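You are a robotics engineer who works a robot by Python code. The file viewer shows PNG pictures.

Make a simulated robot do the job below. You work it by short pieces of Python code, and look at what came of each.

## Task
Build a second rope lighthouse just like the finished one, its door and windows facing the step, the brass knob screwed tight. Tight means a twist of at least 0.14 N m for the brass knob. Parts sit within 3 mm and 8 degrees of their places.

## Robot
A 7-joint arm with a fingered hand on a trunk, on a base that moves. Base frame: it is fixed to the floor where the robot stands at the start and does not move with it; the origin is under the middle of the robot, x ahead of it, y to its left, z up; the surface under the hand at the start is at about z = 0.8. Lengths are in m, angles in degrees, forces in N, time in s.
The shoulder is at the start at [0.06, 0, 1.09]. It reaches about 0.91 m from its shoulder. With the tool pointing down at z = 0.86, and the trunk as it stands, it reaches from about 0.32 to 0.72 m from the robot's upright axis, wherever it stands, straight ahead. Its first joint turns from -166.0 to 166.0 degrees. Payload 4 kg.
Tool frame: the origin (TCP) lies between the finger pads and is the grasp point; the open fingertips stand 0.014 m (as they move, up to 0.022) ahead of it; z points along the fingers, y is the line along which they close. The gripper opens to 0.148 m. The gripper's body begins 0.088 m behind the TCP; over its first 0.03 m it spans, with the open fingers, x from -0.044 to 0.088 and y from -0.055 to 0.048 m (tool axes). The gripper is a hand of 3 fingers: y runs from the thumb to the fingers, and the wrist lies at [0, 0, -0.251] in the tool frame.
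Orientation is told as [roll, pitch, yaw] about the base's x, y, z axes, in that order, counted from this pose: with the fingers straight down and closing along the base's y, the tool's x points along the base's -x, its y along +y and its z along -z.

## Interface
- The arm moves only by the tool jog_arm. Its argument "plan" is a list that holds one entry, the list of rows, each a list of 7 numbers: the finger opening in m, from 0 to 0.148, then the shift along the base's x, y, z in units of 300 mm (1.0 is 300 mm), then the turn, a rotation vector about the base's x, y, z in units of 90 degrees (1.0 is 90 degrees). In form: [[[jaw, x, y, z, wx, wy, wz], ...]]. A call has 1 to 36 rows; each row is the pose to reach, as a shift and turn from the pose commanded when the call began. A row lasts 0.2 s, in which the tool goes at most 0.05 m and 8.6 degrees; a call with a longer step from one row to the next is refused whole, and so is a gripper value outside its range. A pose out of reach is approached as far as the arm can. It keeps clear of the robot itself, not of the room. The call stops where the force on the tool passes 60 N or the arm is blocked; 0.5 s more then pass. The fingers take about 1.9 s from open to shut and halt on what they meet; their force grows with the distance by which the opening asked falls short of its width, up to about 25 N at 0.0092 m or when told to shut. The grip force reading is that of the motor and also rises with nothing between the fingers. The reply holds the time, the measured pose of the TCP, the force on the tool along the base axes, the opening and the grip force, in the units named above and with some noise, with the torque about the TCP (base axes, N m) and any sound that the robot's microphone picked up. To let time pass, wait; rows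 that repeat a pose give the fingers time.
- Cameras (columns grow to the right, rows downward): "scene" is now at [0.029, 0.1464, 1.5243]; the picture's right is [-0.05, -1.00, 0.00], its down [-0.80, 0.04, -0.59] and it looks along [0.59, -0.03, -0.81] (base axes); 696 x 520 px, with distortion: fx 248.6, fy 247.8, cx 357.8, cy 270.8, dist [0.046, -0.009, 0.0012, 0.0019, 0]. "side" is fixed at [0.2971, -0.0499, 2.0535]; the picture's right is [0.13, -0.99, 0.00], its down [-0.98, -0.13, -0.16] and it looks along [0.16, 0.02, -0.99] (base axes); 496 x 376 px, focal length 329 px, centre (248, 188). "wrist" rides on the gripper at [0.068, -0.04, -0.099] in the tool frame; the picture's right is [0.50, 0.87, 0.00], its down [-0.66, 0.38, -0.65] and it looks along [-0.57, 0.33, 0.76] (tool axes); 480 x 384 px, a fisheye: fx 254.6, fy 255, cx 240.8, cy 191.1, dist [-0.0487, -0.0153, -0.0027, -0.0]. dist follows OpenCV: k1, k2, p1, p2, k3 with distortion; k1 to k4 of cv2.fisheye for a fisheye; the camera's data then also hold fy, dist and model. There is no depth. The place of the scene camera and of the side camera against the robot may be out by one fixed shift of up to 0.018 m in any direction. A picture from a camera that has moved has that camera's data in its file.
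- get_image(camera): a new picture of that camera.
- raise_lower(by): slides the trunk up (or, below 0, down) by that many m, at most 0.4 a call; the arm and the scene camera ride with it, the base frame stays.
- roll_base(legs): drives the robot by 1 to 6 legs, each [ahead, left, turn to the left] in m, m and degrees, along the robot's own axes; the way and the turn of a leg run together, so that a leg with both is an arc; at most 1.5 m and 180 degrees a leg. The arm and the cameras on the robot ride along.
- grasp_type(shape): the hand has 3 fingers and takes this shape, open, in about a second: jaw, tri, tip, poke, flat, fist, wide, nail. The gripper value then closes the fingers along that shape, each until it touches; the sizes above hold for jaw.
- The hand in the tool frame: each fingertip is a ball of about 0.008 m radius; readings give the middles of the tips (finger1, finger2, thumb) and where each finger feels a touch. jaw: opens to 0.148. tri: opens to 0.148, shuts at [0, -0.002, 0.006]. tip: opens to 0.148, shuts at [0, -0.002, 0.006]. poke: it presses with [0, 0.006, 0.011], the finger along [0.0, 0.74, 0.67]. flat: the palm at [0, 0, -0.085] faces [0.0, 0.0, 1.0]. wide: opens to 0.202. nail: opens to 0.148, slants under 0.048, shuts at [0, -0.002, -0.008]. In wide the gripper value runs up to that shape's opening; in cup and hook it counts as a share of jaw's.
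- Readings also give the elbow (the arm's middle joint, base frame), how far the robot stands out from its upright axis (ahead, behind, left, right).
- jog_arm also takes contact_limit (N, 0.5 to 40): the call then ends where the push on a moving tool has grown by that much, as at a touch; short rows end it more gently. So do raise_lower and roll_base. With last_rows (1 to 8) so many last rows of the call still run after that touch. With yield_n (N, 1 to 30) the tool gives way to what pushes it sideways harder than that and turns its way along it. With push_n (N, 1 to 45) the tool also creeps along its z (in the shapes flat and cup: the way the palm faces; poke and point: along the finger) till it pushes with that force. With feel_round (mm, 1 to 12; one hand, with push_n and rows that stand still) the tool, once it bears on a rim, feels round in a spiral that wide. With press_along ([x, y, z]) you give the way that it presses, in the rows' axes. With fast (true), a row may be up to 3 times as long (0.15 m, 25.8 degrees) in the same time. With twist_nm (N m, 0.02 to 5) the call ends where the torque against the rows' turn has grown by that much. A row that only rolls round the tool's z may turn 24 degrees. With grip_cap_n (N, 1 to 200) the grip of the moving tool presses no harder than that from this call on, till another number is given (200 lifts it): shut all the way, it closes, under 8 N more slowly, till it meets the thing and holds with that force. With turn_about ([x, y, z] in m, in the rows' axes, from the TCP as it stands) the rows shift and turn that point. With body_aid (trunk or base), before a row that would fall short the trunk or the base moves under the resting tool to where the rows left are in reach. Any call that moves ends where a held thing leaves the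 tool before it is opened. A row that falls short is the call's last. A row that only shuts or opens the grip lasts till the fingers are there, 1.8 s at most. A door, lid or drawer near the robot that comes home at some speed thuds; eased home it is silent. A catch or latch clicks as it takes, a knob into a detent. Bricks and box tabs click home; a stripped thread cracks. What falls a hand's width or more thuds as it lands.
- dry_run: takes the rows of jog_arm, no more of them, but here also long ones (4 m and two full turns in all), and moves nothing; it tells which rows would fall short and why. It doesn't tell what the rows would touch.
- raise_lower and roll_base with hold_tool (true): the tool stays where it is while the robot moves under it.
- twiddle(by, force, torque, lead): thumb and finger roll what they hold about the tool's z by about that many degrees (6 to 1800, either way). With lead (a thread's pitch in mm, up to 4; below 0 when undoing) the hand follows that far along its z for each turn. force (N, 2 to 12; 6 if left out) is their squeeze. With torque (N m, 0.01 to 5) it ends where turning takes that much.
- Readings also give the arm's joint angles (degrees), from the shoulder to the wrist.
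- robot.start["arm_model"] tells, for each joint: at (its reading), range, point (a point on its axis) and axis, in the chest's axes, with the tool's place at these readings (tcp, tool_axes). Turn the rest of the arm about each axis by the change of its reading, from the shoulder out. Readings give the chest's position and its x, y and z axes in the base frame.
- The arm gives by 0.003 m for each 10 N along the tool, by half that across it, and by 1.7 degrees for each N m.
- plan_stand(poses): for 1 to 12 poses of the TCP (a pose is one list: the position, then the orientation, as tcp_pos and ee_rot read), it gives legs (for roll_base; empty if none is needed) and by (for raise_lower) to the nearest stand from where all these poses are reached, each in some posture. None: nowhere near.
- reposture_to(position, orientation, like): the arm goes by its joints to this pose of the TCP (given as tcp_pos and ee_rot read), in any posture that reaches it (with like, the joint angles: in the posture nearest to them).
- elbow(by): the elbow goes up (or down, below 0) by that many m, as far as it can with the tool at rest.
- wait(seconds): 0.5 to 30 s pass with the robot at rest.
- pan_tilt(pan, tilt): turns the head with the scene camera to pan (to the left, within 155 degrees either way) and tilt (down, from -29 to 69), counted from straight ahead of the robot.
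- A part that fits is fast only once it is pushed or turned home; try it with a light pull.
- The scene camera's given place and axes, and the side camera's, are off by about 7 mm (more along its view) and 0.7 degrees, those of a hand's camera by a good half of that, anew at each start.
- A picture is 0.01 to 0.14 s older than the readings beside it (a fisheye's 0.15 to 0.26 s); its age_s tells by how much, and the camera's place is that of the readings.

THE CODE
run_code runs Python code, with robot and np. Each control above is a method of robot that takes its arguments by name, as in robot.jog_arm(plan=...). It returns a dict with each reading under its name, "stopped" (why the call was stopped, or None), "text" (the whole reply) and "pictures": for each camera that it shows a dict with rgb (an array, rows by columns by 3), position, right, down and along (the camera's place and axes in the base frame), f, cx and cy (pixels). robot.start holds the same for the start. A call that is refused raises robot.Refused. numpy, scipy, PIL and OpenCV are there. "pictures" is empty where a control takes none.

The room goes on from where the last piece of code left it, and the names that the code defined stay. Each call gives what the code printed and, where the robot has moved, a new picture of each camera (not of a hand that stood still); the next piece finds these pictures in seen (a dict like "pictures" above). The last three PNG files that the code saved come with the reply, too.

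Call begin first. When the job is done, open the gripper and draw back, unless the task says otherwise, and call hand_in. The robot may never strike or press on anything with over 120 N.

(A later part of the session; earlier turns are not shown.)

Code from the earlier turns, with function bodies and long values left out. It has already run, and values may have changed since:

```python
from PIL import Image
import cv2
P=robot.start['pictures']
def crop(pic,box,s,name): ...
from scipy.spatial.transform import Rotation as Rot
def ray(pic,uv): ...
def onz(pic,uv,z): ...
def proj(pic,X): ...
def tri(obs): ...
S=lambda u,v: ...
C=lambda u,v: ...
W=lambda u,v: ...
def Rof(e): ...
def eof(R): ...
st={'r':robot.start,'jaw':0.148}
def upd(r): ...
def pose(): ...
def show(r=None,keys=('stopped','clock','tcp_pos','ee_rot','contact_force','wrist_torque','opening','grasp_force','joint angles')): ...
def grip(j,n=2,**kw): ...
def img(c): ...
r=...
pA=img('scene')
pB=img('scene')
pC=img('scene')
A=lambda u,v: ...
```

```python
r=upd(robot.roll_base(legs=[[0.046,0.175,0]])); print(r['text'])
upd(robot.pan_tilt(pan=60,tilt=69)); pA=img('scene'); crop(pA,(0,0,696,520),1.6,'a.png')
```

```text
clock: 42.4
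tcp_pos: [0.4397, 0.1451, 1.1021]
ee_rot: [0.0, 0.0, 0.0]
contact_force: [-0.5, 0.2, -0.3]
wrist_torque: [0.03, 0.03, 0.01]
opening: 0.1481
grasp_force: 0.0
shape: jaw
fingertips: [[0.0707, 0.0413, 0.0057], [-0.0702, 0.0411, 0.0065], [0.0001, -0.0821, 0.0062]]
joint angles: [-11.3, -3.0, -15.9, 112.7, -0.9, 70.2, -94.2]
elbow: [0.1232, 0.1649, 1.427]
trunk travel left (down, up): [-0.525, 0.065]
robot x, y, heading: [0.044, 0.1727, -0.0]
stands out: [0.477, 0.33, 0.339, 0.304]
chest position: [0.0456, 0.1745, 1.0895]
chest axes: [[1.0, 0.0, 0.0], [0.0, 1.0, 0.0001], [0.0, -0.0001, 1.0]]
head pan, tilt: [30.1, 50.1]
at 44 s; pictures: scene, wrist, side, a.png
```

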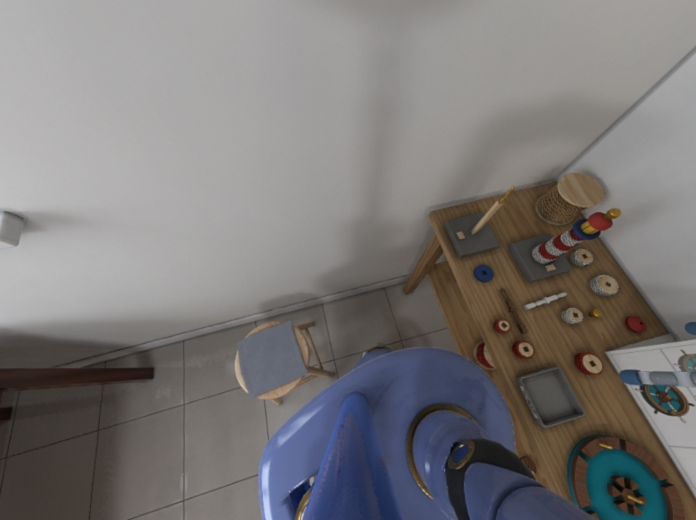

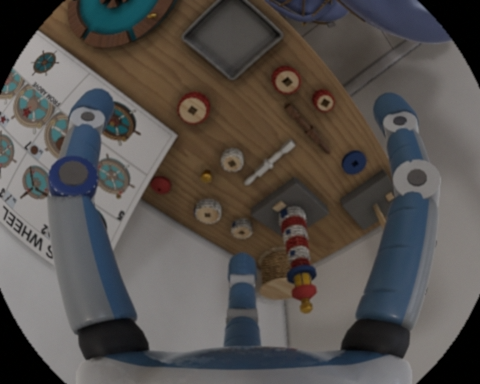

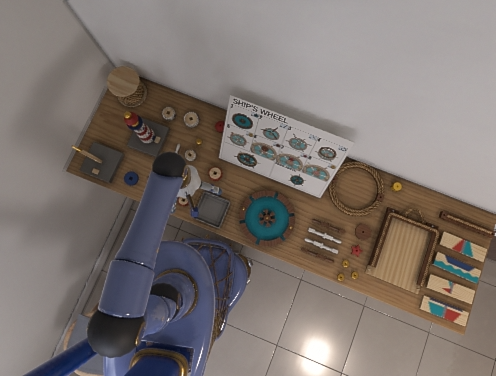

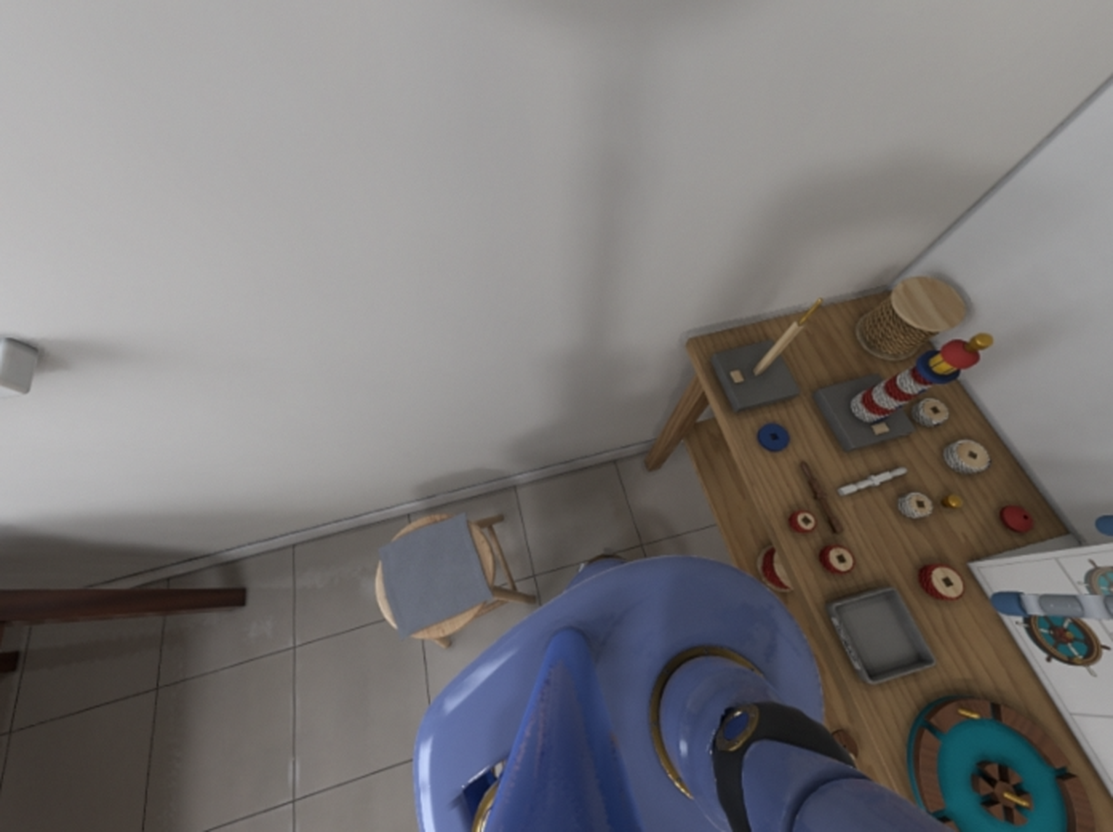

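```python
import pickle
def rows_to(p,R,j,step=0.03,ang=7.0,p0=None,Rc=None,ease=True):
    if p0 is None: p0,Rc=pose()
    d=np.array(p)-p0; w=Rot.from_matrix(R@Rc.T).as_rotvec()
    return d,w
def plan_rows(d,w,j,step,ang):
    n=int(max(1,np.ceil(np.linalg.norm(d)/step),np.ceil(np.degrees(np.linalg.norm(w))/ang)))
    if n>=4:
        wts=np.r_[0.35,0.7,np.ones(n-2),0.7,0.35]
    else: wts=np.ones(n)
    s=np.cumsum(wts)/wts.sum()
    return [[j,*(d*t/0.3),*(w*t/(np.pi/2))] for t in s]
def rel(d=(0,0,0),w=(0,0,0),j=None,step=0.03,ang=7.0,hold=0,**kw):
    j=st['jaw'] if j is None else j; st['jaw']=j
    d=np.array(d,float); w=np.radians(np.array(w,float))
    k=int(max(1,np.ceil(max(np.linalg.norm(d)/step,np.degrees(np.linalg.norm(w))/ang)/(32-hold))))
    for i in range(k):
        rows=plan_rows(d/k,w/k,j,step,ang)
        if i==k-1: rows+= [rows[-1]]*hold
        r=upd(robot.jog_arm(plan=[[[float(x) for x in q] for q in rows]],**kw))
        if r['stopped']:
            print('STOPPED:',r['stopped']); break
    return r
def yaw_now(): return eof(pose()[1])[2]
st['yaw']=0.0
def goto(p,yaw=None,j=None,tilt=None,**kw):
    """yaw is continuous (unwrapped); tilt = rotvec (deg, base axes) applied after yaw"""
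    p0,Rc=pose()
    yaw=st['yaw'] if yaw is None else yaw
    R=Rof([0,0,yaw])
    if tilt is not None: R=Rot.from_rotvec(np.radians(tilt)).as_matrix()@R
    dy=yaw-st['yaw']
    if abs(dy)>150:
        mid=st['yaw']+dy/2
        r=goto((p0+np.array(p))/2,mid,j,**kw)
        if r['stopped']: return r
        return goto(p,yaw,j,tilt,**kw)
    w=np.degrees(Rot.from_matrix(R@Rc.T).as_rotvec())
    r=rel(np.array(p)-p0,w,j,**kw)
    y=yaw_now(); st['yaw']=y+360*np.round((yaw-y)/360)
    e=np.linalg.norm(pose()[0]-p)
    if e>0.003 and not r['stopped']: print('off by',pose()[0]-p, [l for l in r['text'].split('\n') if 'short' in l or 'reach' in l])
    return r
def dry(p,yaw,j=0.1,tilt=None):
    p0,Rc=pose(); R=Rof([0,0,yaw])
    if tilt is not None: R=Rot.from_rotvec(np.radians(tilt)).as_matrix()@R
    w=Rot.from_matrix(R@Rc.T).as_rotvec(); d=np.array(p)-p0
    rows=[[j,*(d*t/0.3),*(w*t/(np.pi/2))] for t in np.linspace(0.1,1,10)]
    return robot.dry_run(plan=[[[float(x) for x in q] for q in rows]])['text']
shots=[]
def shot(n=4,name=None,s=2.5,cam='wrist'):
    upd(robot.wait(seconds=0.5))
    ims=[];rs=[]
    for i in range(n):
        r=robot.get_image(camera=cam); ims.append(r['pictures'][cam]); rs.append(r)
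    pic=dict(ims[-1]); pic['rgb']=np.mean([a['rgb'].astype(float) for a in ims],0).round().astype(np.uint8)
    for k in ('position','right','down','along'): pic[k]=np.mean([a[k] for a in ims],0)
    rr=[x for x in rs if 'tcp_pos' in x] or [st['r']]
    pic['tcp']=np.mean([x['tcp_pos'] for x in rr],0); pic['R']=Rof(rr[-1]['ee_rot']); pic['cam']=cam
    pic['tips']=np.mean([x['fingertips'] for x in rr],0)
    shots.append(pic)
    if name: crop(pic,(0,0,pic['rgb'].shape[1],pic['rgb'].shape[0]),s,name)
    print('shot',len(shots)-1,pic['tcp'],eof(pic['R']).round(1))
    return pic
for p,y in [((0.7517,0.3223,0.82),0),((0.7375,0.23,0.82),0),((0.726,0.114,0.82),0),((0.52,0.54,1.1),30),((0.52,0.54,0.95),30),((0.42,0.21,0.82),0)]:
    print(p,dry(p,y))
goto((0.50,0.20,0.95),0); show()
shot(name='a.png')
print(robot.get_image(camera='wrist').keys())
```

```text
(0.7517, 0.3223, 0.82) every row is in reach
fingertips at the last pose, as now bent (base frame): [[0.681, 0.363, 0.814], [0.823, 0.363, 0.814], [0.752, 0.24, 0.814]]
(0.7375, 0.23, 0.82) every row is in reach
fingertips at the last pose, as now bent (base frame): [[0.667, 0.27, 0.814], [0.809, 0.27, 0.814], [0.738, 0.147, 0.814]]
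(0.726, 0.114, 0.82) every row is in reach
fingertips at the last pose, as now bent (base frame): [[0.656, 0.154, 0.814], [0.798, 0.154, 0.814], [0.727, 0.031, 0.814]]
(0.52, 0.54, 1.1) every row is in reach
fingertips at the last pose, as now bent (base frame): [[0.439, 0.539, 1.094], [0.562, 0.61, 1.094], [0.562, 0.468, 1.094]]
(0.52, 0.54, 0.95) every row is in reach
fingertips at the last pose, as now bent (base frame): [[0.439, 0.539, 0.944], [0.562, 0.61, 0.944], [0.562, 0.468, 0.944]]
(0.42, 0.21, 0.82) every row is in reach
fingertips at the last pose, as now bent (base frame): [[0.35, 0.25, 0.814], [0.492, 0.25, 0.814], [0.421, 0.127, 0.814]]
stopped=None; clock=45.8; tcp_pos=[0.5012, 0.1998, 0.95]; ee_rot=[0.0, 0.1, 0.0]; contact_force=[-0.1, -0.2, -1.2]; wrist_torque=[0.0, 0.0, -0.01]; opening=0.1481; grasp_force=0.0; joint angles=[-13.5, 18.2, -11.3, 116.1, 4.8, 46.2, -90.6]
shot 0 [0.5012 0.1997 0.9502] [0. 0. 0.]
dict_keys(['stopped', 'text', 'taken', 'pictures'])
at 46 s; pictures: scene, wrist, side, a.png
```

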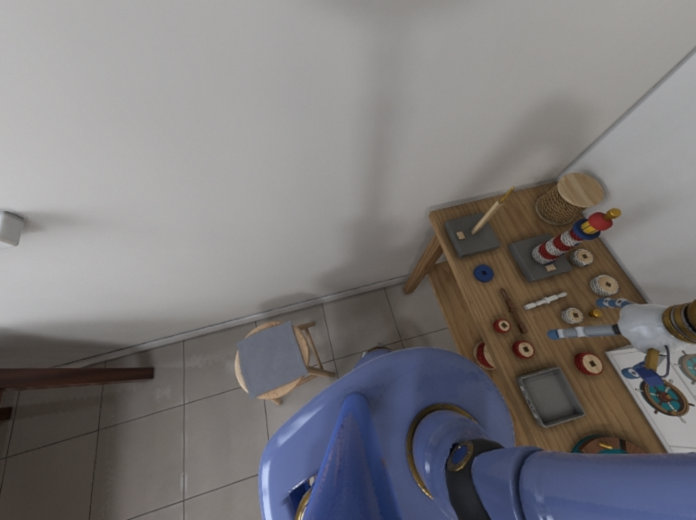

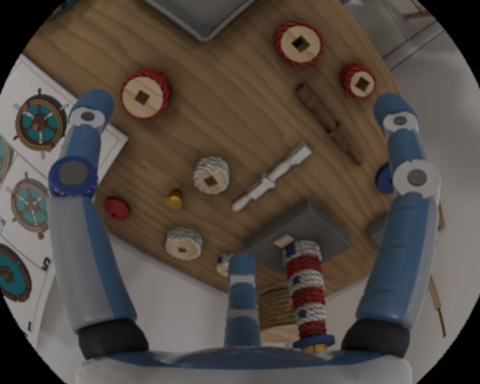

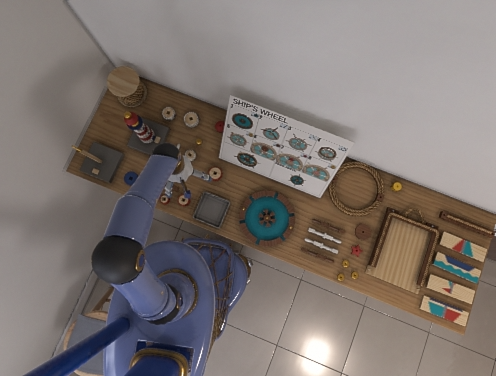

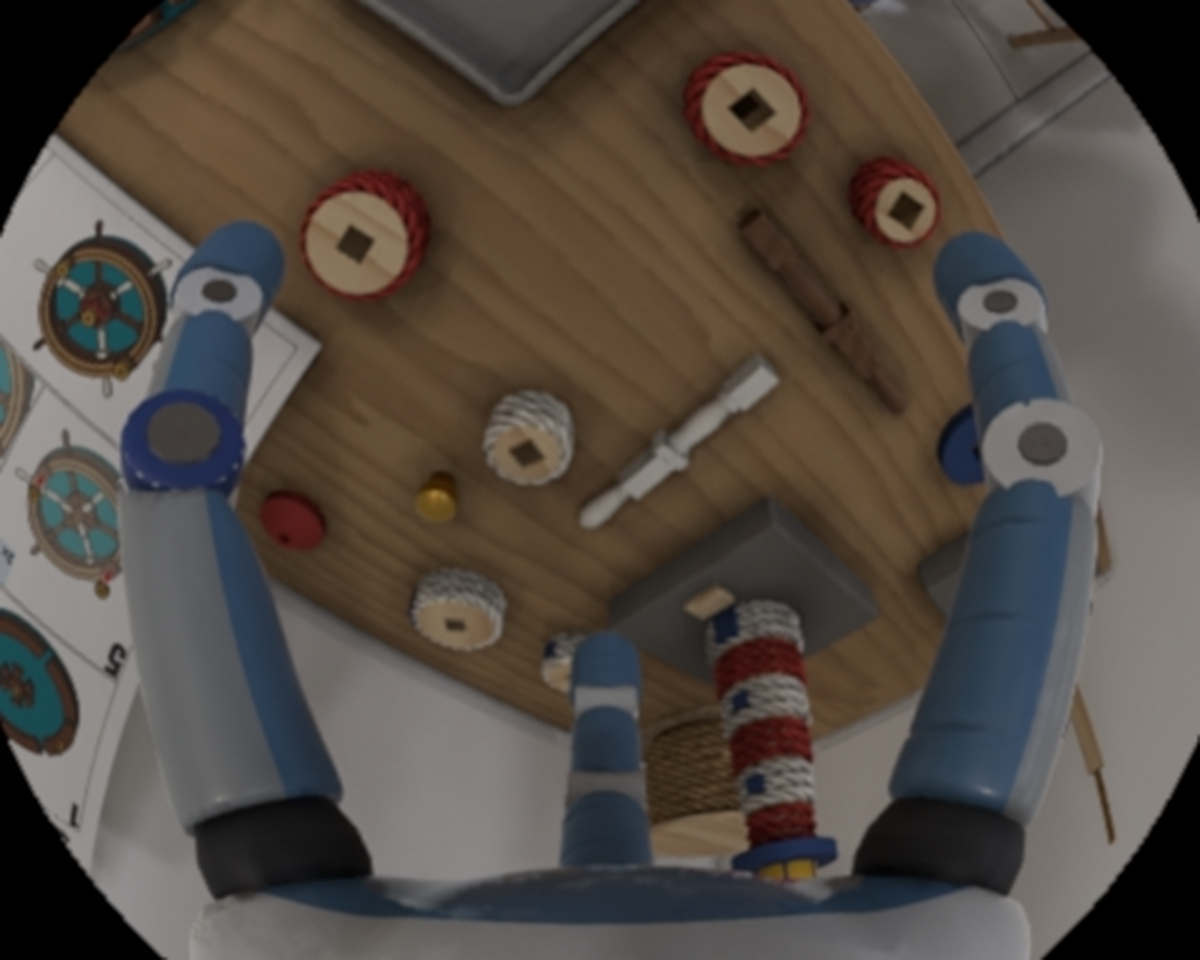

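```python
upd(robot.pan_tilt(pan=15,tilt=55))
for i,(p,y) in enumerate([((0.52,0.20,0.95),60),((0.53,0.22,0.95),-60),((0.53,0.21,0.95),-125),((0.52,0.22,0.95),-190)]):
    r=goto(p,y); show()
    if r['stopped']: break
    shot(n=2,name=f's{i}.png')
```

```text
stopped=None; clock=50.2; tcp_pos=[0.521, 0.199, 0.9497]; ee_rot=[-0.1, 0.0, 60.1]; contact_force=[0.0, -0.5, -0.1]; wrist_torque=[0.0, 0.01, 0.01]; opening=0.1481; grasp_force=0.1; joint angles=[-2.2, 20.5, 1.5, 112.0, -0.8, 47.4, -145.8]
shot 1 [0.5209 0.1989 0.9495] [-0.1  0.1 59.8]
stopped=None; clock=55.1; tcp_pos=[0.5281, 0.2213, 0.9501]; ee_rot=[0.1, -0.2, -59.9]; contact_force=[0.7, -0.4, 0.3]; wrist_torque=[-0.03, 0.02, -0.01]; opening=0.1481; grasp_force=0.0; joint angles=[-25.5, 23.4, -23.2, 109.8, 11.9, 48.9, -34.0]
shot 2 [0.5279 0.2211 0.9503] [  0.1  -0.1 -59.7]
stopped=None; clock=58.2; tcp_pos=[0.5302, 0.2104, 0.9507]; ee_rot=[-0.1, -0.1, -125.1]; contact_force=[0.6, 0.3, 0.1]; wrist_torque=[0.04, 0.0, -0.04]; opening=0.1481; grasp_force=0.1; joint angles=[-35.4, 26.6, -37.9, 109.3, 20.7, 51.1, 22.3]
shot 3 [0.5301 0.2102 0.9508] [  -0.1   -0.1 -125. ]
stopped=None; clock=61.5; tcp_pos=[0.5213, 0.2198, 0.9491]; ee_rot=[0.2, 0.1, 169.7]; contact_force=[-0.3, 0.5, -0.2]; wrist_torque=[-0.03, -0.01, -0.01]; opening=0.1481; grasp_force=0.1; joint angles=[-48.8, 30.8, -53.6, 111.4, 30.5, 53.3, 80.3]
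shot 4 [0.5212 0.2198 0.9491] [  0.2   0.1 169.8]
at 62 s; pictures: scene, wrist, side, s1.png, s2.png, s3.png
```

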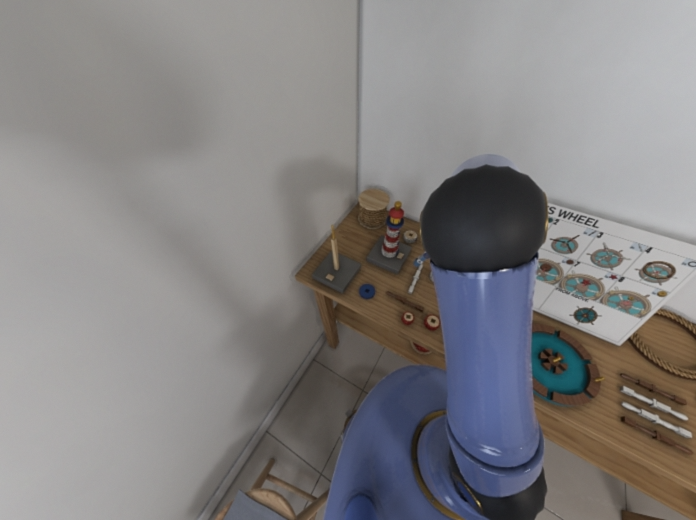

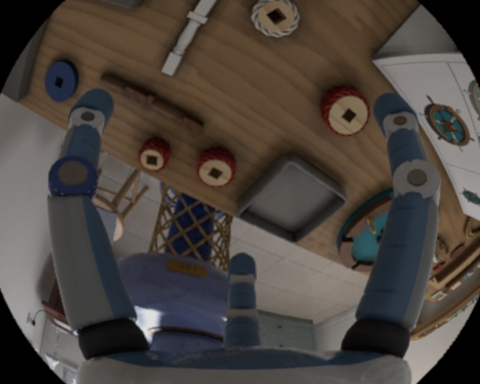

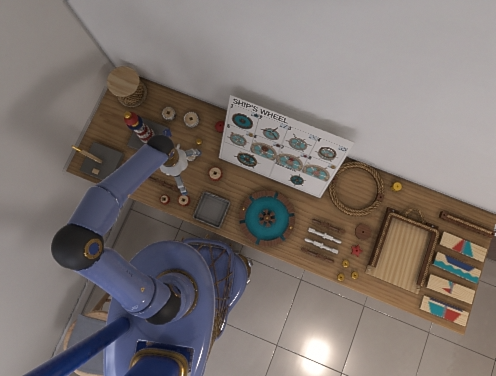

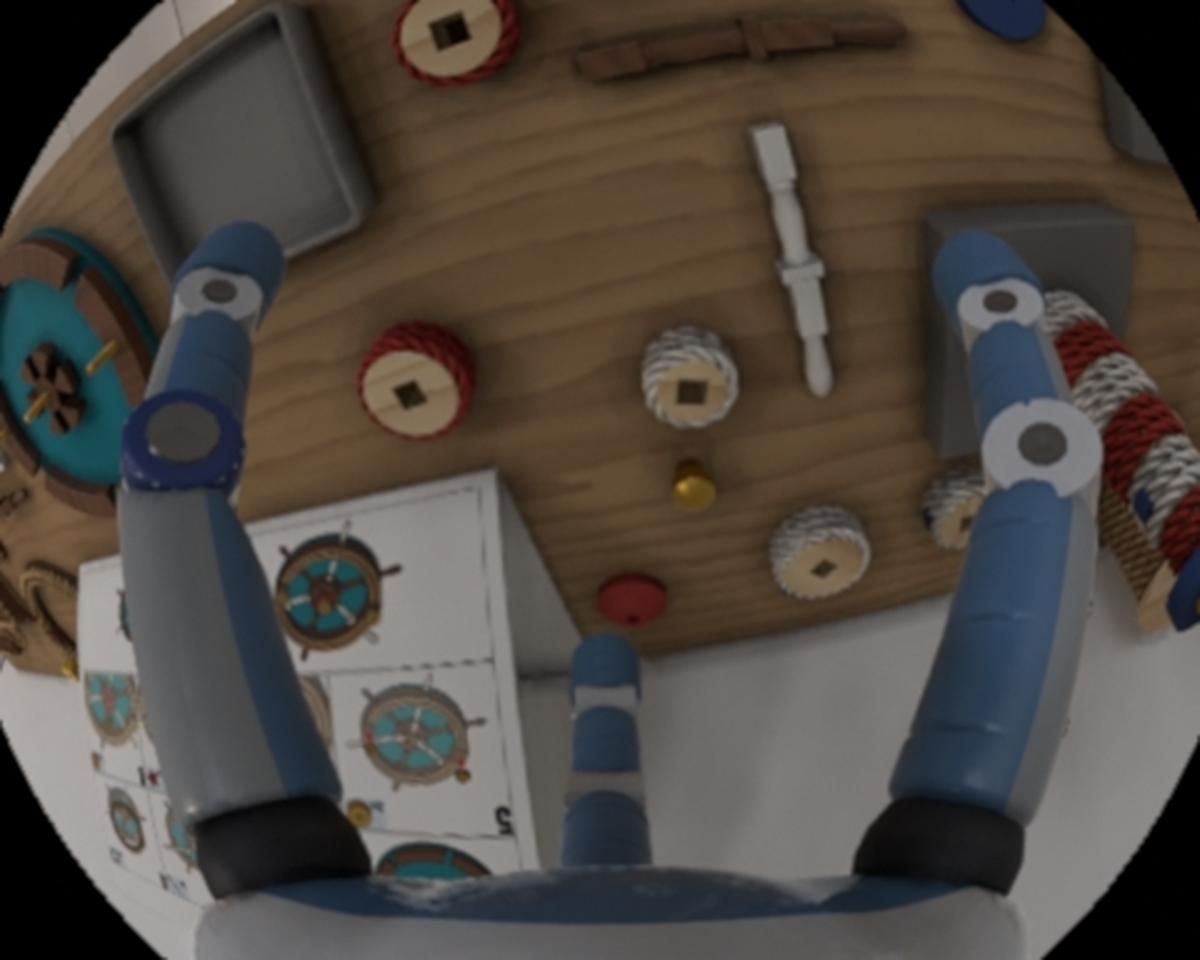

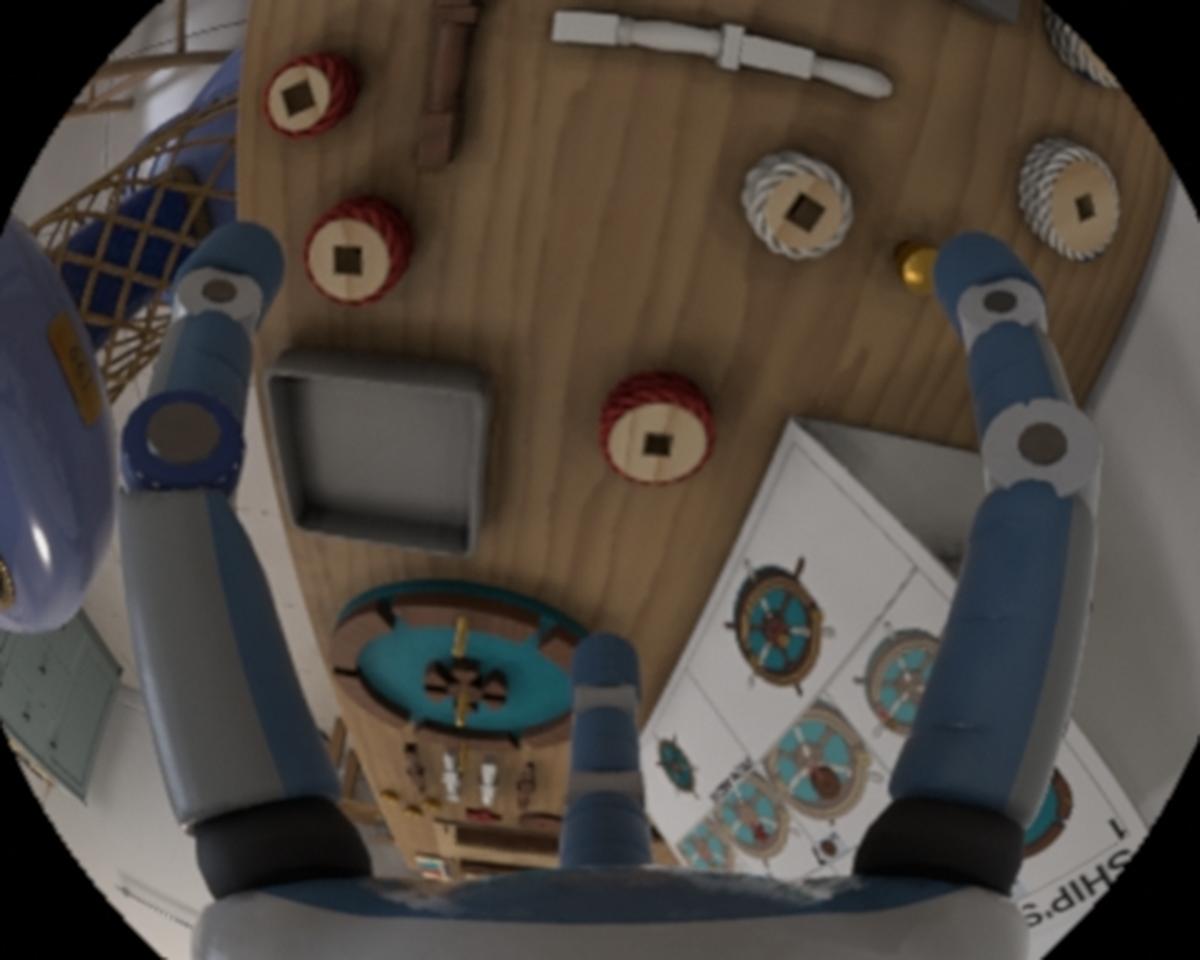

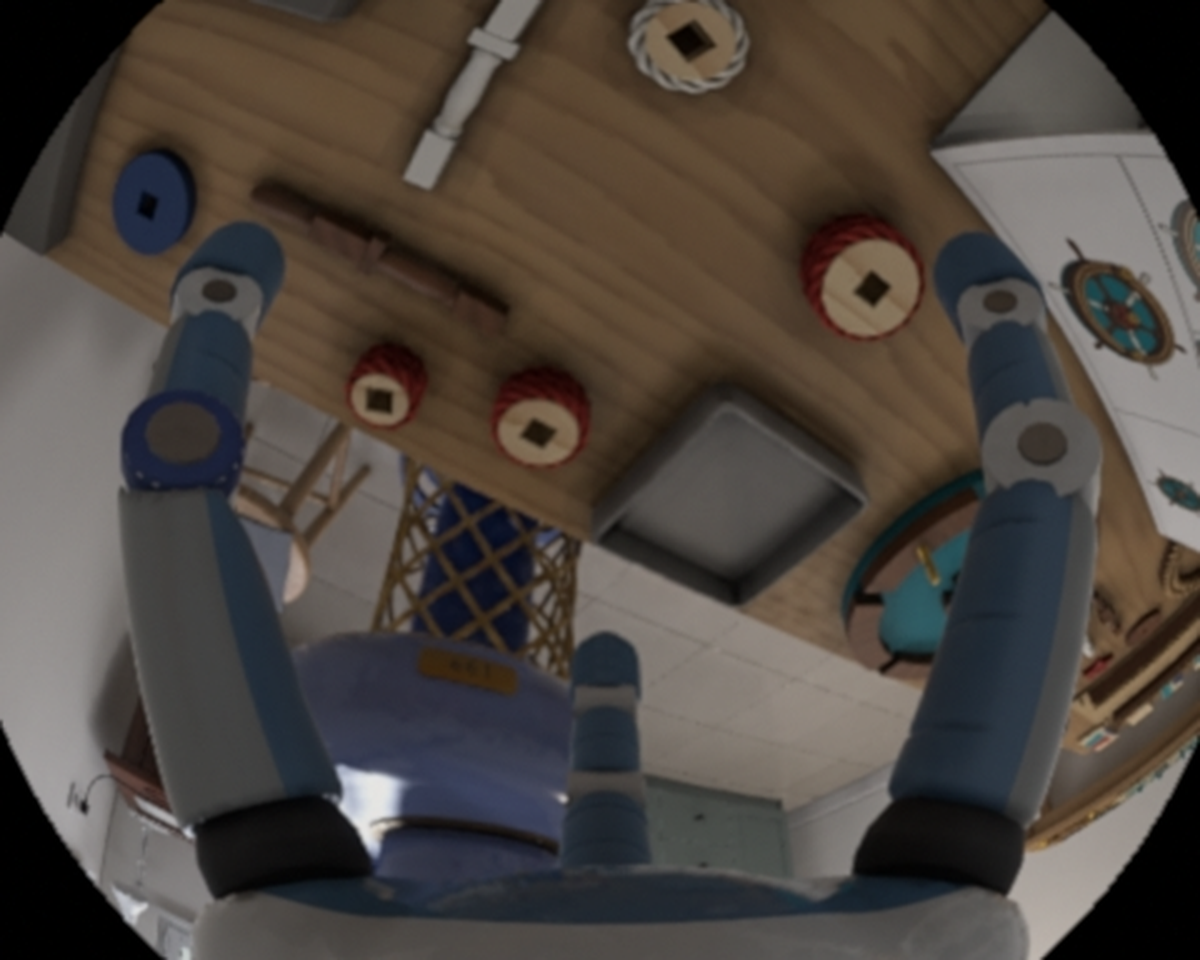

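```python
from scipy.optimize import least_squares
from scipy import ndimage as ndi
cal={'x':np.zeros(6)}
def cor(pic,x=None):
    if pic.get('cam','wrist')!='wrist' : return pic
    x=cal['x'] if x is None else x
    Rc=np.array([pic['right'],pic['down'],pic['along']]).T
    q=dict(pic); q['position']=np.array(pic['position'])+Rc@x[:3]
    Rn=Rc@Rot.from_rotvec(x[3:6]).as_matrix()
    q['right'],q['down'],q['along']=Rn.T
    return q
def plane_img(pic,c,ex,ey,half,res=0.0002):
    """image right = ex, image up = ey"""
    hx,hy=(half,half) if np.isscalar(half) else half
    gx=np.arange(-hx,hx+1e-9,res); gy=np.arange(hy,-hy-1e-9,-res)
    X=np.array(c)+gx[None,:,None]*np.array(ex)+gy[:,None,None]*np.array(ey)
    uv=proj(pic,X.reshape(-1,3)).reshape(len(gy),len(gx),2).astype(np.float32)
    return cv2.remap(pic['rgb'],uv[...,0],uv[...,1],cv2.INTER_CUBIC),X
def ortho(pic,c,half=0.035,res=0.0002): return plane_img(pic,c,(1,0,0),(0,1,0),half,res)
def hole(pic,c,rad=0.014):
    im,X=ortho(pic,c,0.025,0.0002)
    g=im.astype(float).mean(2); n=g.shape[0]; yy,xx=np.mgrid[:n,:n]; rr=np.hypot(xx-n//2,yy-n//2)*0.0002
    gs=ndi.gaussian_filter(g,8); gs[rr>rad*0.75]=999
    i,j=np.unravel_index(gs.argmin(),g.shape)
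    r2=np.hypot(xx-j,yy-i)*0.0002
    lo=np.percentile(g[r2<0.004],75); hi=np.median(g[(r2>0.0095)&(r2<0.0115)])
    lab,_=ndi.label((g<(lo+hi)/2)&(r2<0.014)); m=lab==lab[i,j]
    cen=X[m].mean(0); d=X[m]-cen
    a=np.degrees(np.angle(-np.sum((d[:,0]+1j*d[:,1])**4)))/4
    return cen,a,np.sqrt(m.sum())*0.0002,im,m
man={'r1':{0:(355,244),2:(410,395),3:(657,444),4:(873,288)},'r2':{0:(752,108),2:(450,31),3:(348,260),4:(539,433)},
'r3':{0:(906,210),3:(298,98),4:(379,400)},'w3':{0:(526,453),2:(692,392),3:(805,211),4:(691,41)},'w1':{0:(456,625),2:(823,569),3:(1086,207)}}
obs={k:{i:((u+.5)/2.5-.5,(v+.5)/2.5-.5) for i,(u,v) in d.items()} for k,d in man.items()}
pts={}
def BA(obs,prior=True):
    keys=list(obs); X0=[tri([(cor(shots[i]),uv) for i,uv in obs[k].items()])[0] for k in keys]
    def f(v):
        o=[]
        for n,k in enumerate(keys):
            for i,uv in obs[k].items(): o+=list(proj(cor(shots[i],v[:6]),v[6+3*n:9+3*n])[0]-uv)
        return np.r_[o,v[:3]/0.004*0.3,v[3:6]/0.007*0.3]
    s=least_squares(f,np.r_[cal['x'],np.ravel(X0)],x_scale=0.001,loss='soft_l1',f_scale=0.5)
    cal['x']=s.x[:6]
    cov=np.linalg.inv(s.jac.T@s.jac)*np.mean(s.fun**2)
    print('cal',s.x[:3]*1000,np.degrees(s.x[3:6]),'rms',np.sqrt(np.mean(s.fun[:-6]**2)),'sd',np.sqrt(np.diag(cov))[:6]*1000)
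    for n,k in enumerate(keys): pts[k]=s.x[6+3*n:9+3*n]
    return s
BA(obs); print(pts)
for it in range(2):
    for k in obs:
        for i in list(obs[k]):
            pc=cor(shots[i]); cen,a,sz,im,m=hole(pc,pts[k]); obs[k][i]=proj(pc,cen)[0]
            if it: print(k,i,cen,round(a,1),round(sz*1000,1))
    BA(obs)
print(pts)
crop(shots[1],(0,0,480,384),2.5,'a.png')
```

```text
cal [-0.759   1.6423  1.3518] [ 0.1959 -0.0624 -0.1142] rms 0.32955998387895347 sd [0.8241 2.8503 3.287  2.9332 4.1682 4.8945]
{'r1': array([0.5447, 0.1139, 0.8277]), 'r2': array([0.4291, 0.2158, 0.8266]), 'r3': array([0.4238, 0.2876, 0.8278]), 'w3': array([0.6033, 0.2185, 0.8285]), 'w1': array([0.7454, 0.237 , 0.8282])}
cal [-0.8157  1.8337  2.1391] [ 0.2704  0.0167 -0.1575] rms 0.2505402981275041 sd [0.6187 2.2424 2.6061 2.1566 3.1274 3.6103]
r1 0 [0.5451 0.1141 0.8282] -9.8 12.1
r1 2 [0.5446 0.1142 0.8282] -10.2 11.8
r1 3 [0.5449 0.1151 0.8282] -10.6 11.6
r1 4 [0.5445 0.1144 0.8282] -10.2 11.8
r2 0 [0.4296 0.216  0.8277] -14.6 11.9
r2 2 [0.4298 0.2157 0.8277] -14.4 11.8
r2 3 [0.4302 0.2157 0.8277] -14.2 12.0
r2 4 [0.4298 0.2159 0.8277] -14.9 11.7
r3 0 [0.4236 0.2878 0.8282] 6.6 12.0
r3 3 [0.4245 0.2869 0.8282] 6.4 12.0
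r3 4 [0.4244 0.2868 0.8282] 7.2 11.7
w3 0 [0.6032 0.2183 0.829 ] -30.9 11.9
w3 2 [0.603  0.2184 0.829 ] -30.8 11.9
w3 3 [0.6032 0.2191 0.829 ] -31.6 12.2
w3 4 [0.6027 0.2186 0.829 ] -32.1 11.6
w1 0 [0.745 0.237 0.828] 25.7 11.5
w1 2 [0.7449 0.2368 0.828 ] 28.8 11.8
w1 3 [0.7444 0.2372 0.828 ] 28.9 11.6
cal [-0.8385  1.8431  2.147 ] [ 0.2708  0.0223 -0.158 ] rms 0.249556810059968 sd [0.6169 2.2355 2.5981 2.1518 3.1183 3.5905]
{'r1': array([0.5448, 0.1144, 0.8283]), 'r2': array([0.4298, 0.2158, 0.8277]), 'r3': array([0.4243, 0.287 , 0.8283]), 'w3': array([0.603 , 0.2186, 0.829 ]), 'w1': array([0.7446, 0.237 , 0.828 ])}
at 62 s; pictures: a.png
```

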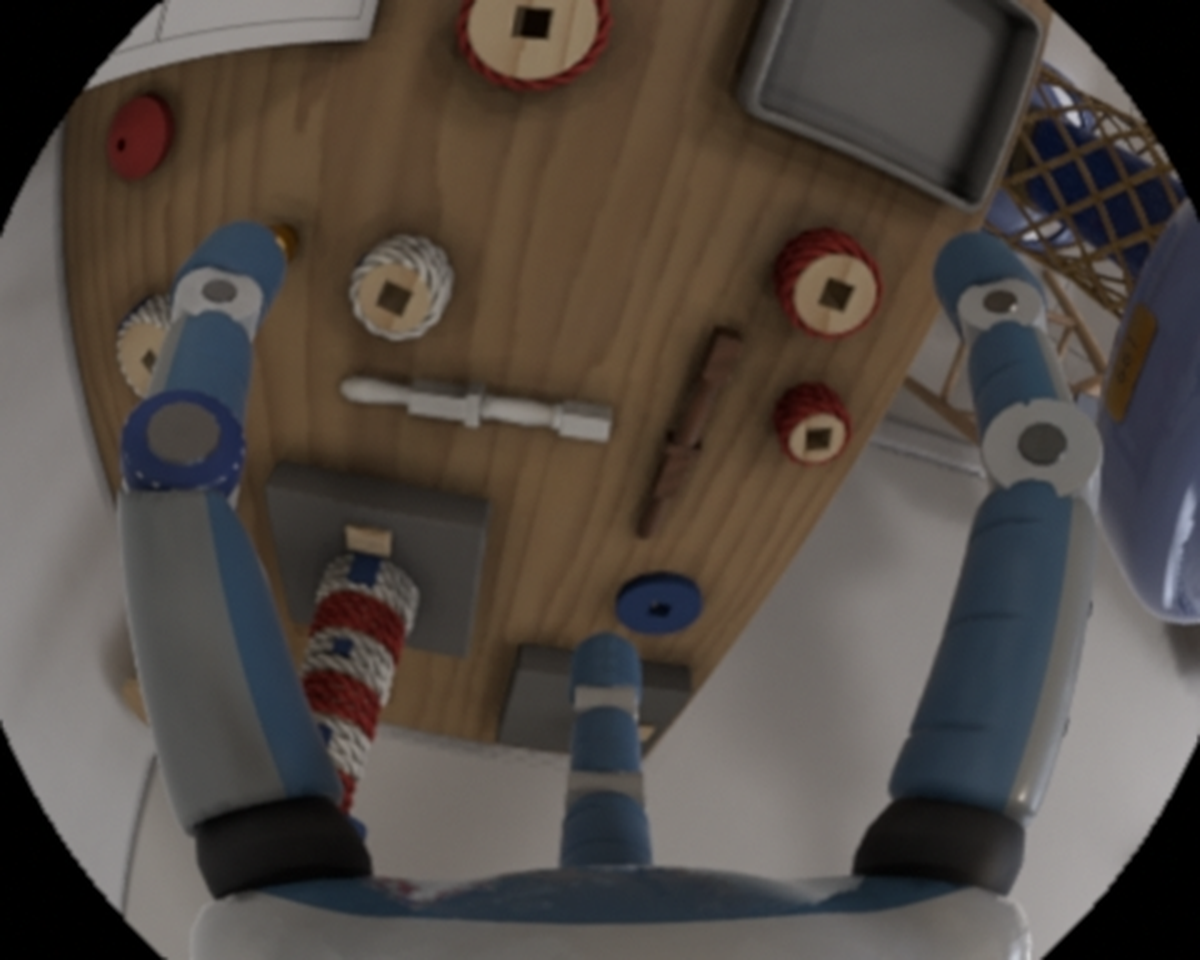

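```python
goto((0.48,0.25,1.0),-60); goto((0.46,0.32,1.0),-10); show(); shot(n=1,name='a.png')
goto((0.42,0.43,1.0),10); show(); shot(n=1,name='b.png')
goto((0.44,0.45,1.11),10)
goto((0.50,0.52,1.11),20); show(); shot(n=1,name='c.png'); print(st['r']['elbow'])
```

```text
stopped=None; clock=69.1; tcp_pos=[0.4599, 0.3192, 0.9999]; ee_rot=[-0.4, 0.0, -10.1]; contact_force=[-0.5, 0.8, -0.5]; wrist_torque=[0.01, -0.02, 0.0]; opening=0.1481; grasp_force=0.0; joint angles=[-38.5, 11.9, -17.9, 114.9, 4.3, 54.0, -61.5]
shot 5 [0.46   0.3191 0.9999] [ -0.4   0.  -10.2]
stopped=None; clock=71.1; tcp_pos=[0.4202, 0.4317, 1.0011]; ee_rot=[-0.1, -0.2, 10.4]; contact_force=[0.2, 0.3, -0.5]; wrist_torque=[-0.01, 0.03, 0.01]; opening=0.1481; grasp_force=0.0; joint angles=[-49.3, 14.7, -11.6, 110.5, 3.5, 55.0, -64.2]
shot 6 [0.4205 0.4314 1.001 ] [ 0.1 -0.2 10.2]
stopped=None; clock=74.8; tcp_pos=[0.4995, 0.5202, 1.1102]; ee_rot=[0.4, 0.0, 19.8]; contact_force=[-0.1, 0.0, 0.2]; wrist_torque=[0.01, -0.01, 0.01]; opening=0.1481; grasp_force=0.0; joint angles=[-47.6, 30.0, -10.7, 67.3, 5.7, 83.0, -72.1]
shot 7 [0.4995 0.5204 1.1097] [ 0.3  0.1 19.7]
[0.2445, 0.3156, 1.3637]
at 75 s; pictures: scene, wrist, side, a.png, b.png, c.png
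```

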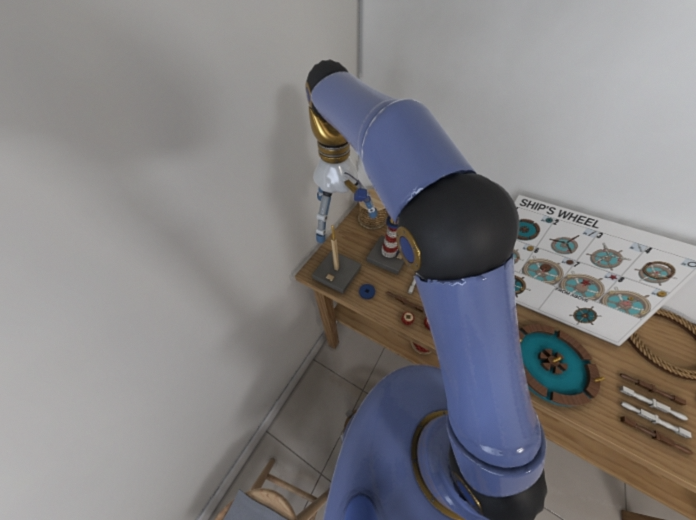

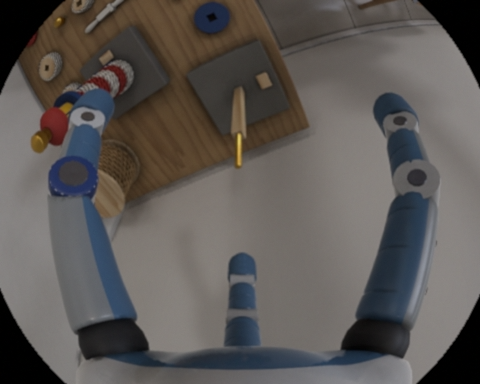

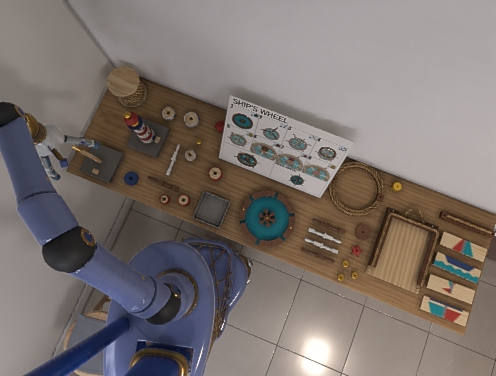

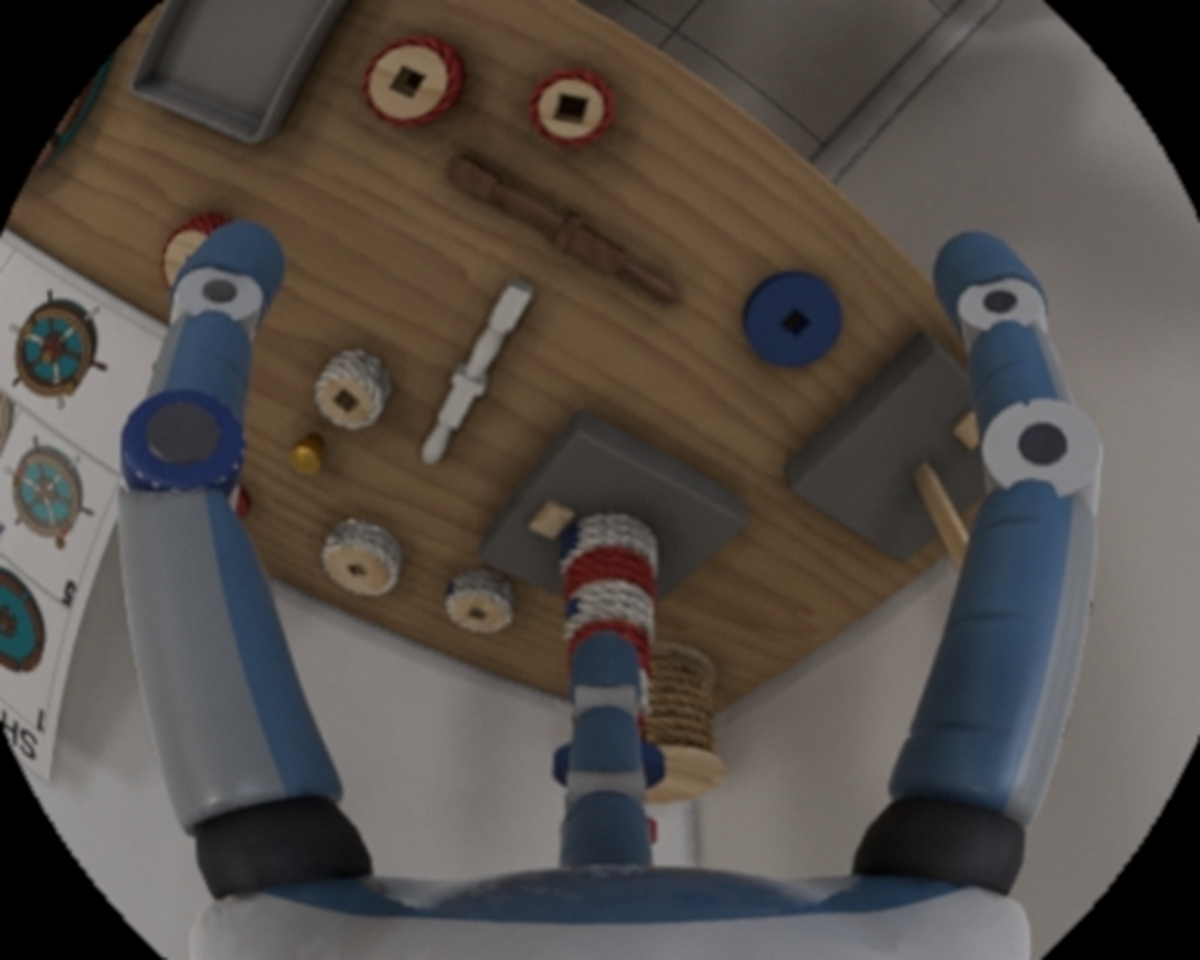

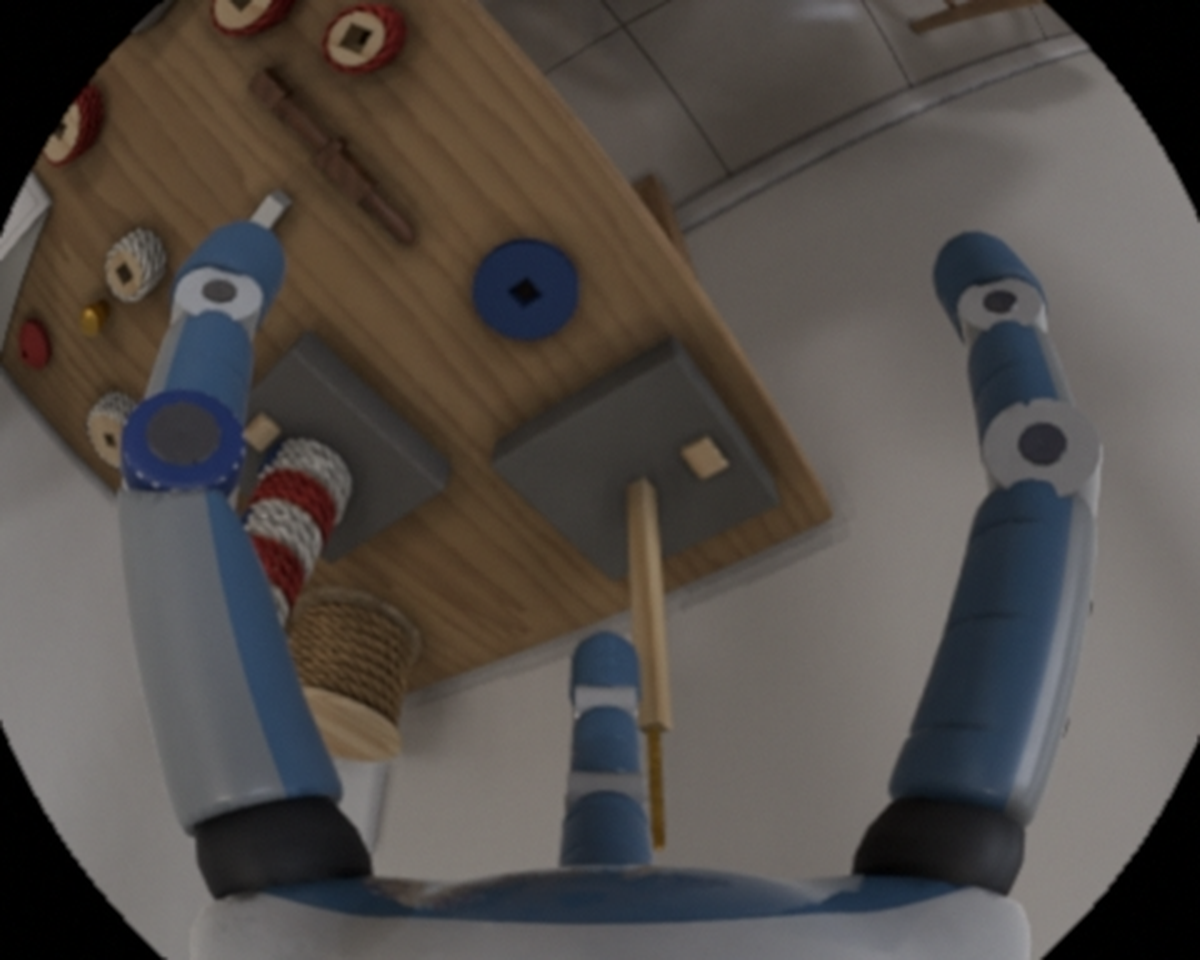

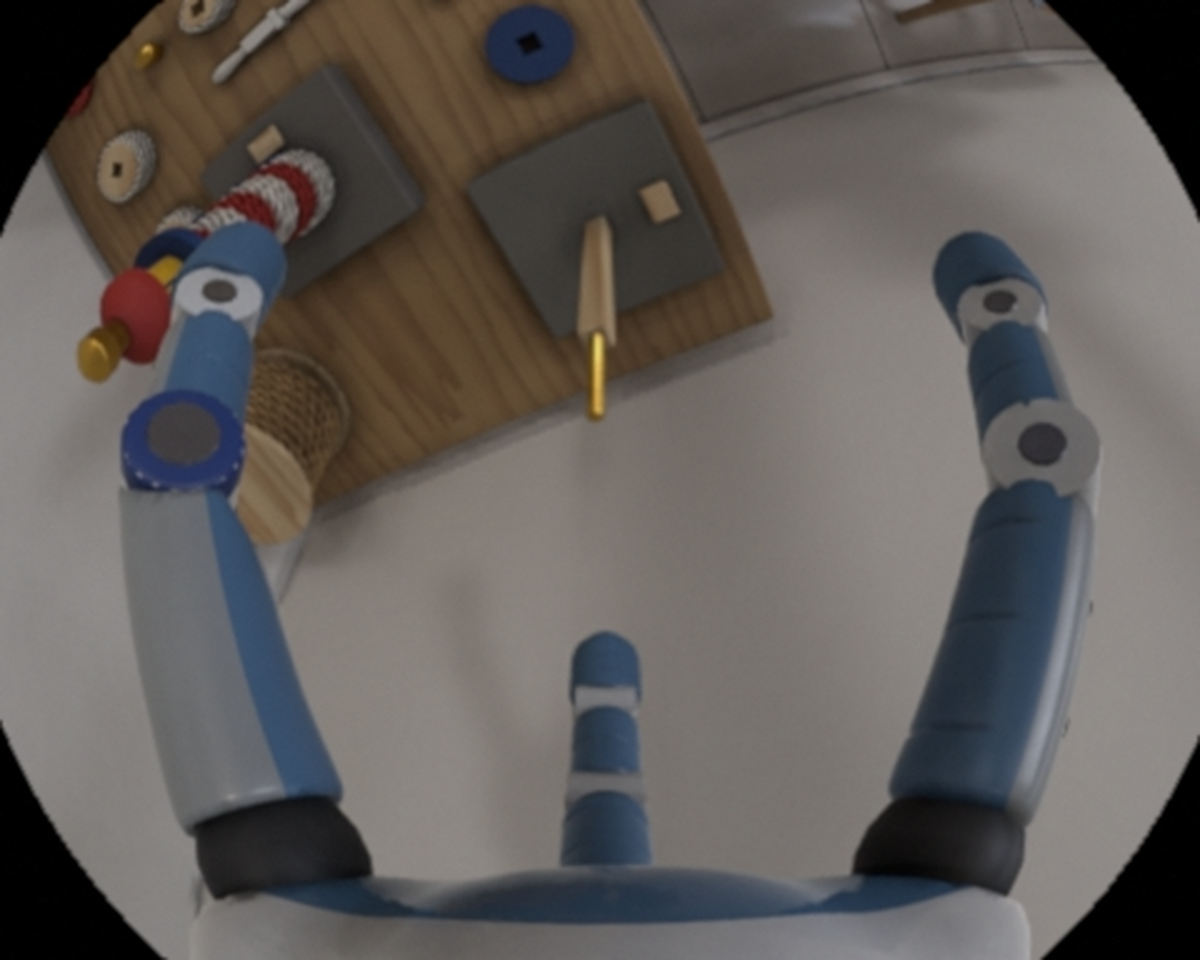

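```python
U=lambda u,v,s=2.5:((u+.5)/s-.5,(v+.5)/s-.5)
print('rod tip',tri([(cor(shots[7]),U(596,413)),(cor(shots[6]),U(659,846)),(cor(shots[0]),U(1111,841))]))
print('rod base',tri([(cor(shots[7]),U(597,336)),(cor(shots[6]),U(655,728)),(cor(shots[0]),U(1097,768))]))
print('mknob',tri([(cor(shots[7]),U(98,355)),(cor(P['wrist']),W(512,1048))]))
goto((0.51,0.53,1.085),-35,j=0.12); show(); shot(n=1,name='a.png')
goto((0.52,0.52,1.085),100); show(); shot(n=1,name='b.png')
goto((0.53,0.40,1.11),60,j=0.148)
goto((0.60,0.27,1.11),50); show(); shot(n=1,name='c.png')
```

```text
rod tip (array([0.5332, 0.5538, 1.0333]), [array([-2.3,  1.2]), array([0.1, 0.2]), array([ 1. , -1.2])])
rod base (array([0.5319, 0.5531, 0.9797]), [array([-1.4,  0.7]), array([0.1, 0.1]), array([ 0.7, -0.8])])
mknob (array([0.6587, 0.3931, 1.0381]), [array([-0.2,  0.2]), array([ 0. , -0.1])])
stopped=None; clock=77.5; tcp_pos=[0.5102, 0.5298, 1.0859]; ee_rot=[-0.2, 0.1, -34.8]; contact_force=[0.5, 0.0, -0.4]; wrist_torque=[0.01, -0.02, 0.02]; opening=0.1172; grasp_force=0.0; joint angles=[-52.3, 34.1, -19.2, 66.1, 10.8, 81.6, -20.6]
shot 8 [0.5101 0.5299 1.0861] [ -0.2   0.1 -34.7]
stopped=None; clock=82.8; tcp_pos=[0.5212, 0.5191, 1.0841]; ee_rot=[0.1, 0.1, 100.0]; contact_force=[-0.2, 0.3, 0.0]; wrist_torque=[0.0, -0.04, -0.01]; opening=0.1172; grasp_force=0.0; joint angles=[-36.5, 33.5, 5.4, 65.9, -3.0, 81.0, -148.5]
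shot 9 [0.5212 0.5192 1.084 ] [ 0.1  0.1 99.9]
stopped=None; clock=87.5; tcp_pos=[0.6007, 0.2696, 1.1093]; ee_rot=[-0.1, 0.4, 50.0]; contact_force=[0.0, -0.1, -0.5]; wrist_torque=[0.02, -0.02, -0.05]; opening=0.1471; grasp_force=0.1; joint angles=[-17.4, 26.2, -9.6, 73.3, 4.0, 81.0, -131.9]
shot 10 [0.6007 0.2697 1.1093] [-0.1  0.4 50. ]
at 88 s; pictures: scene, wrist, side, a.png, b.png, c.png
```

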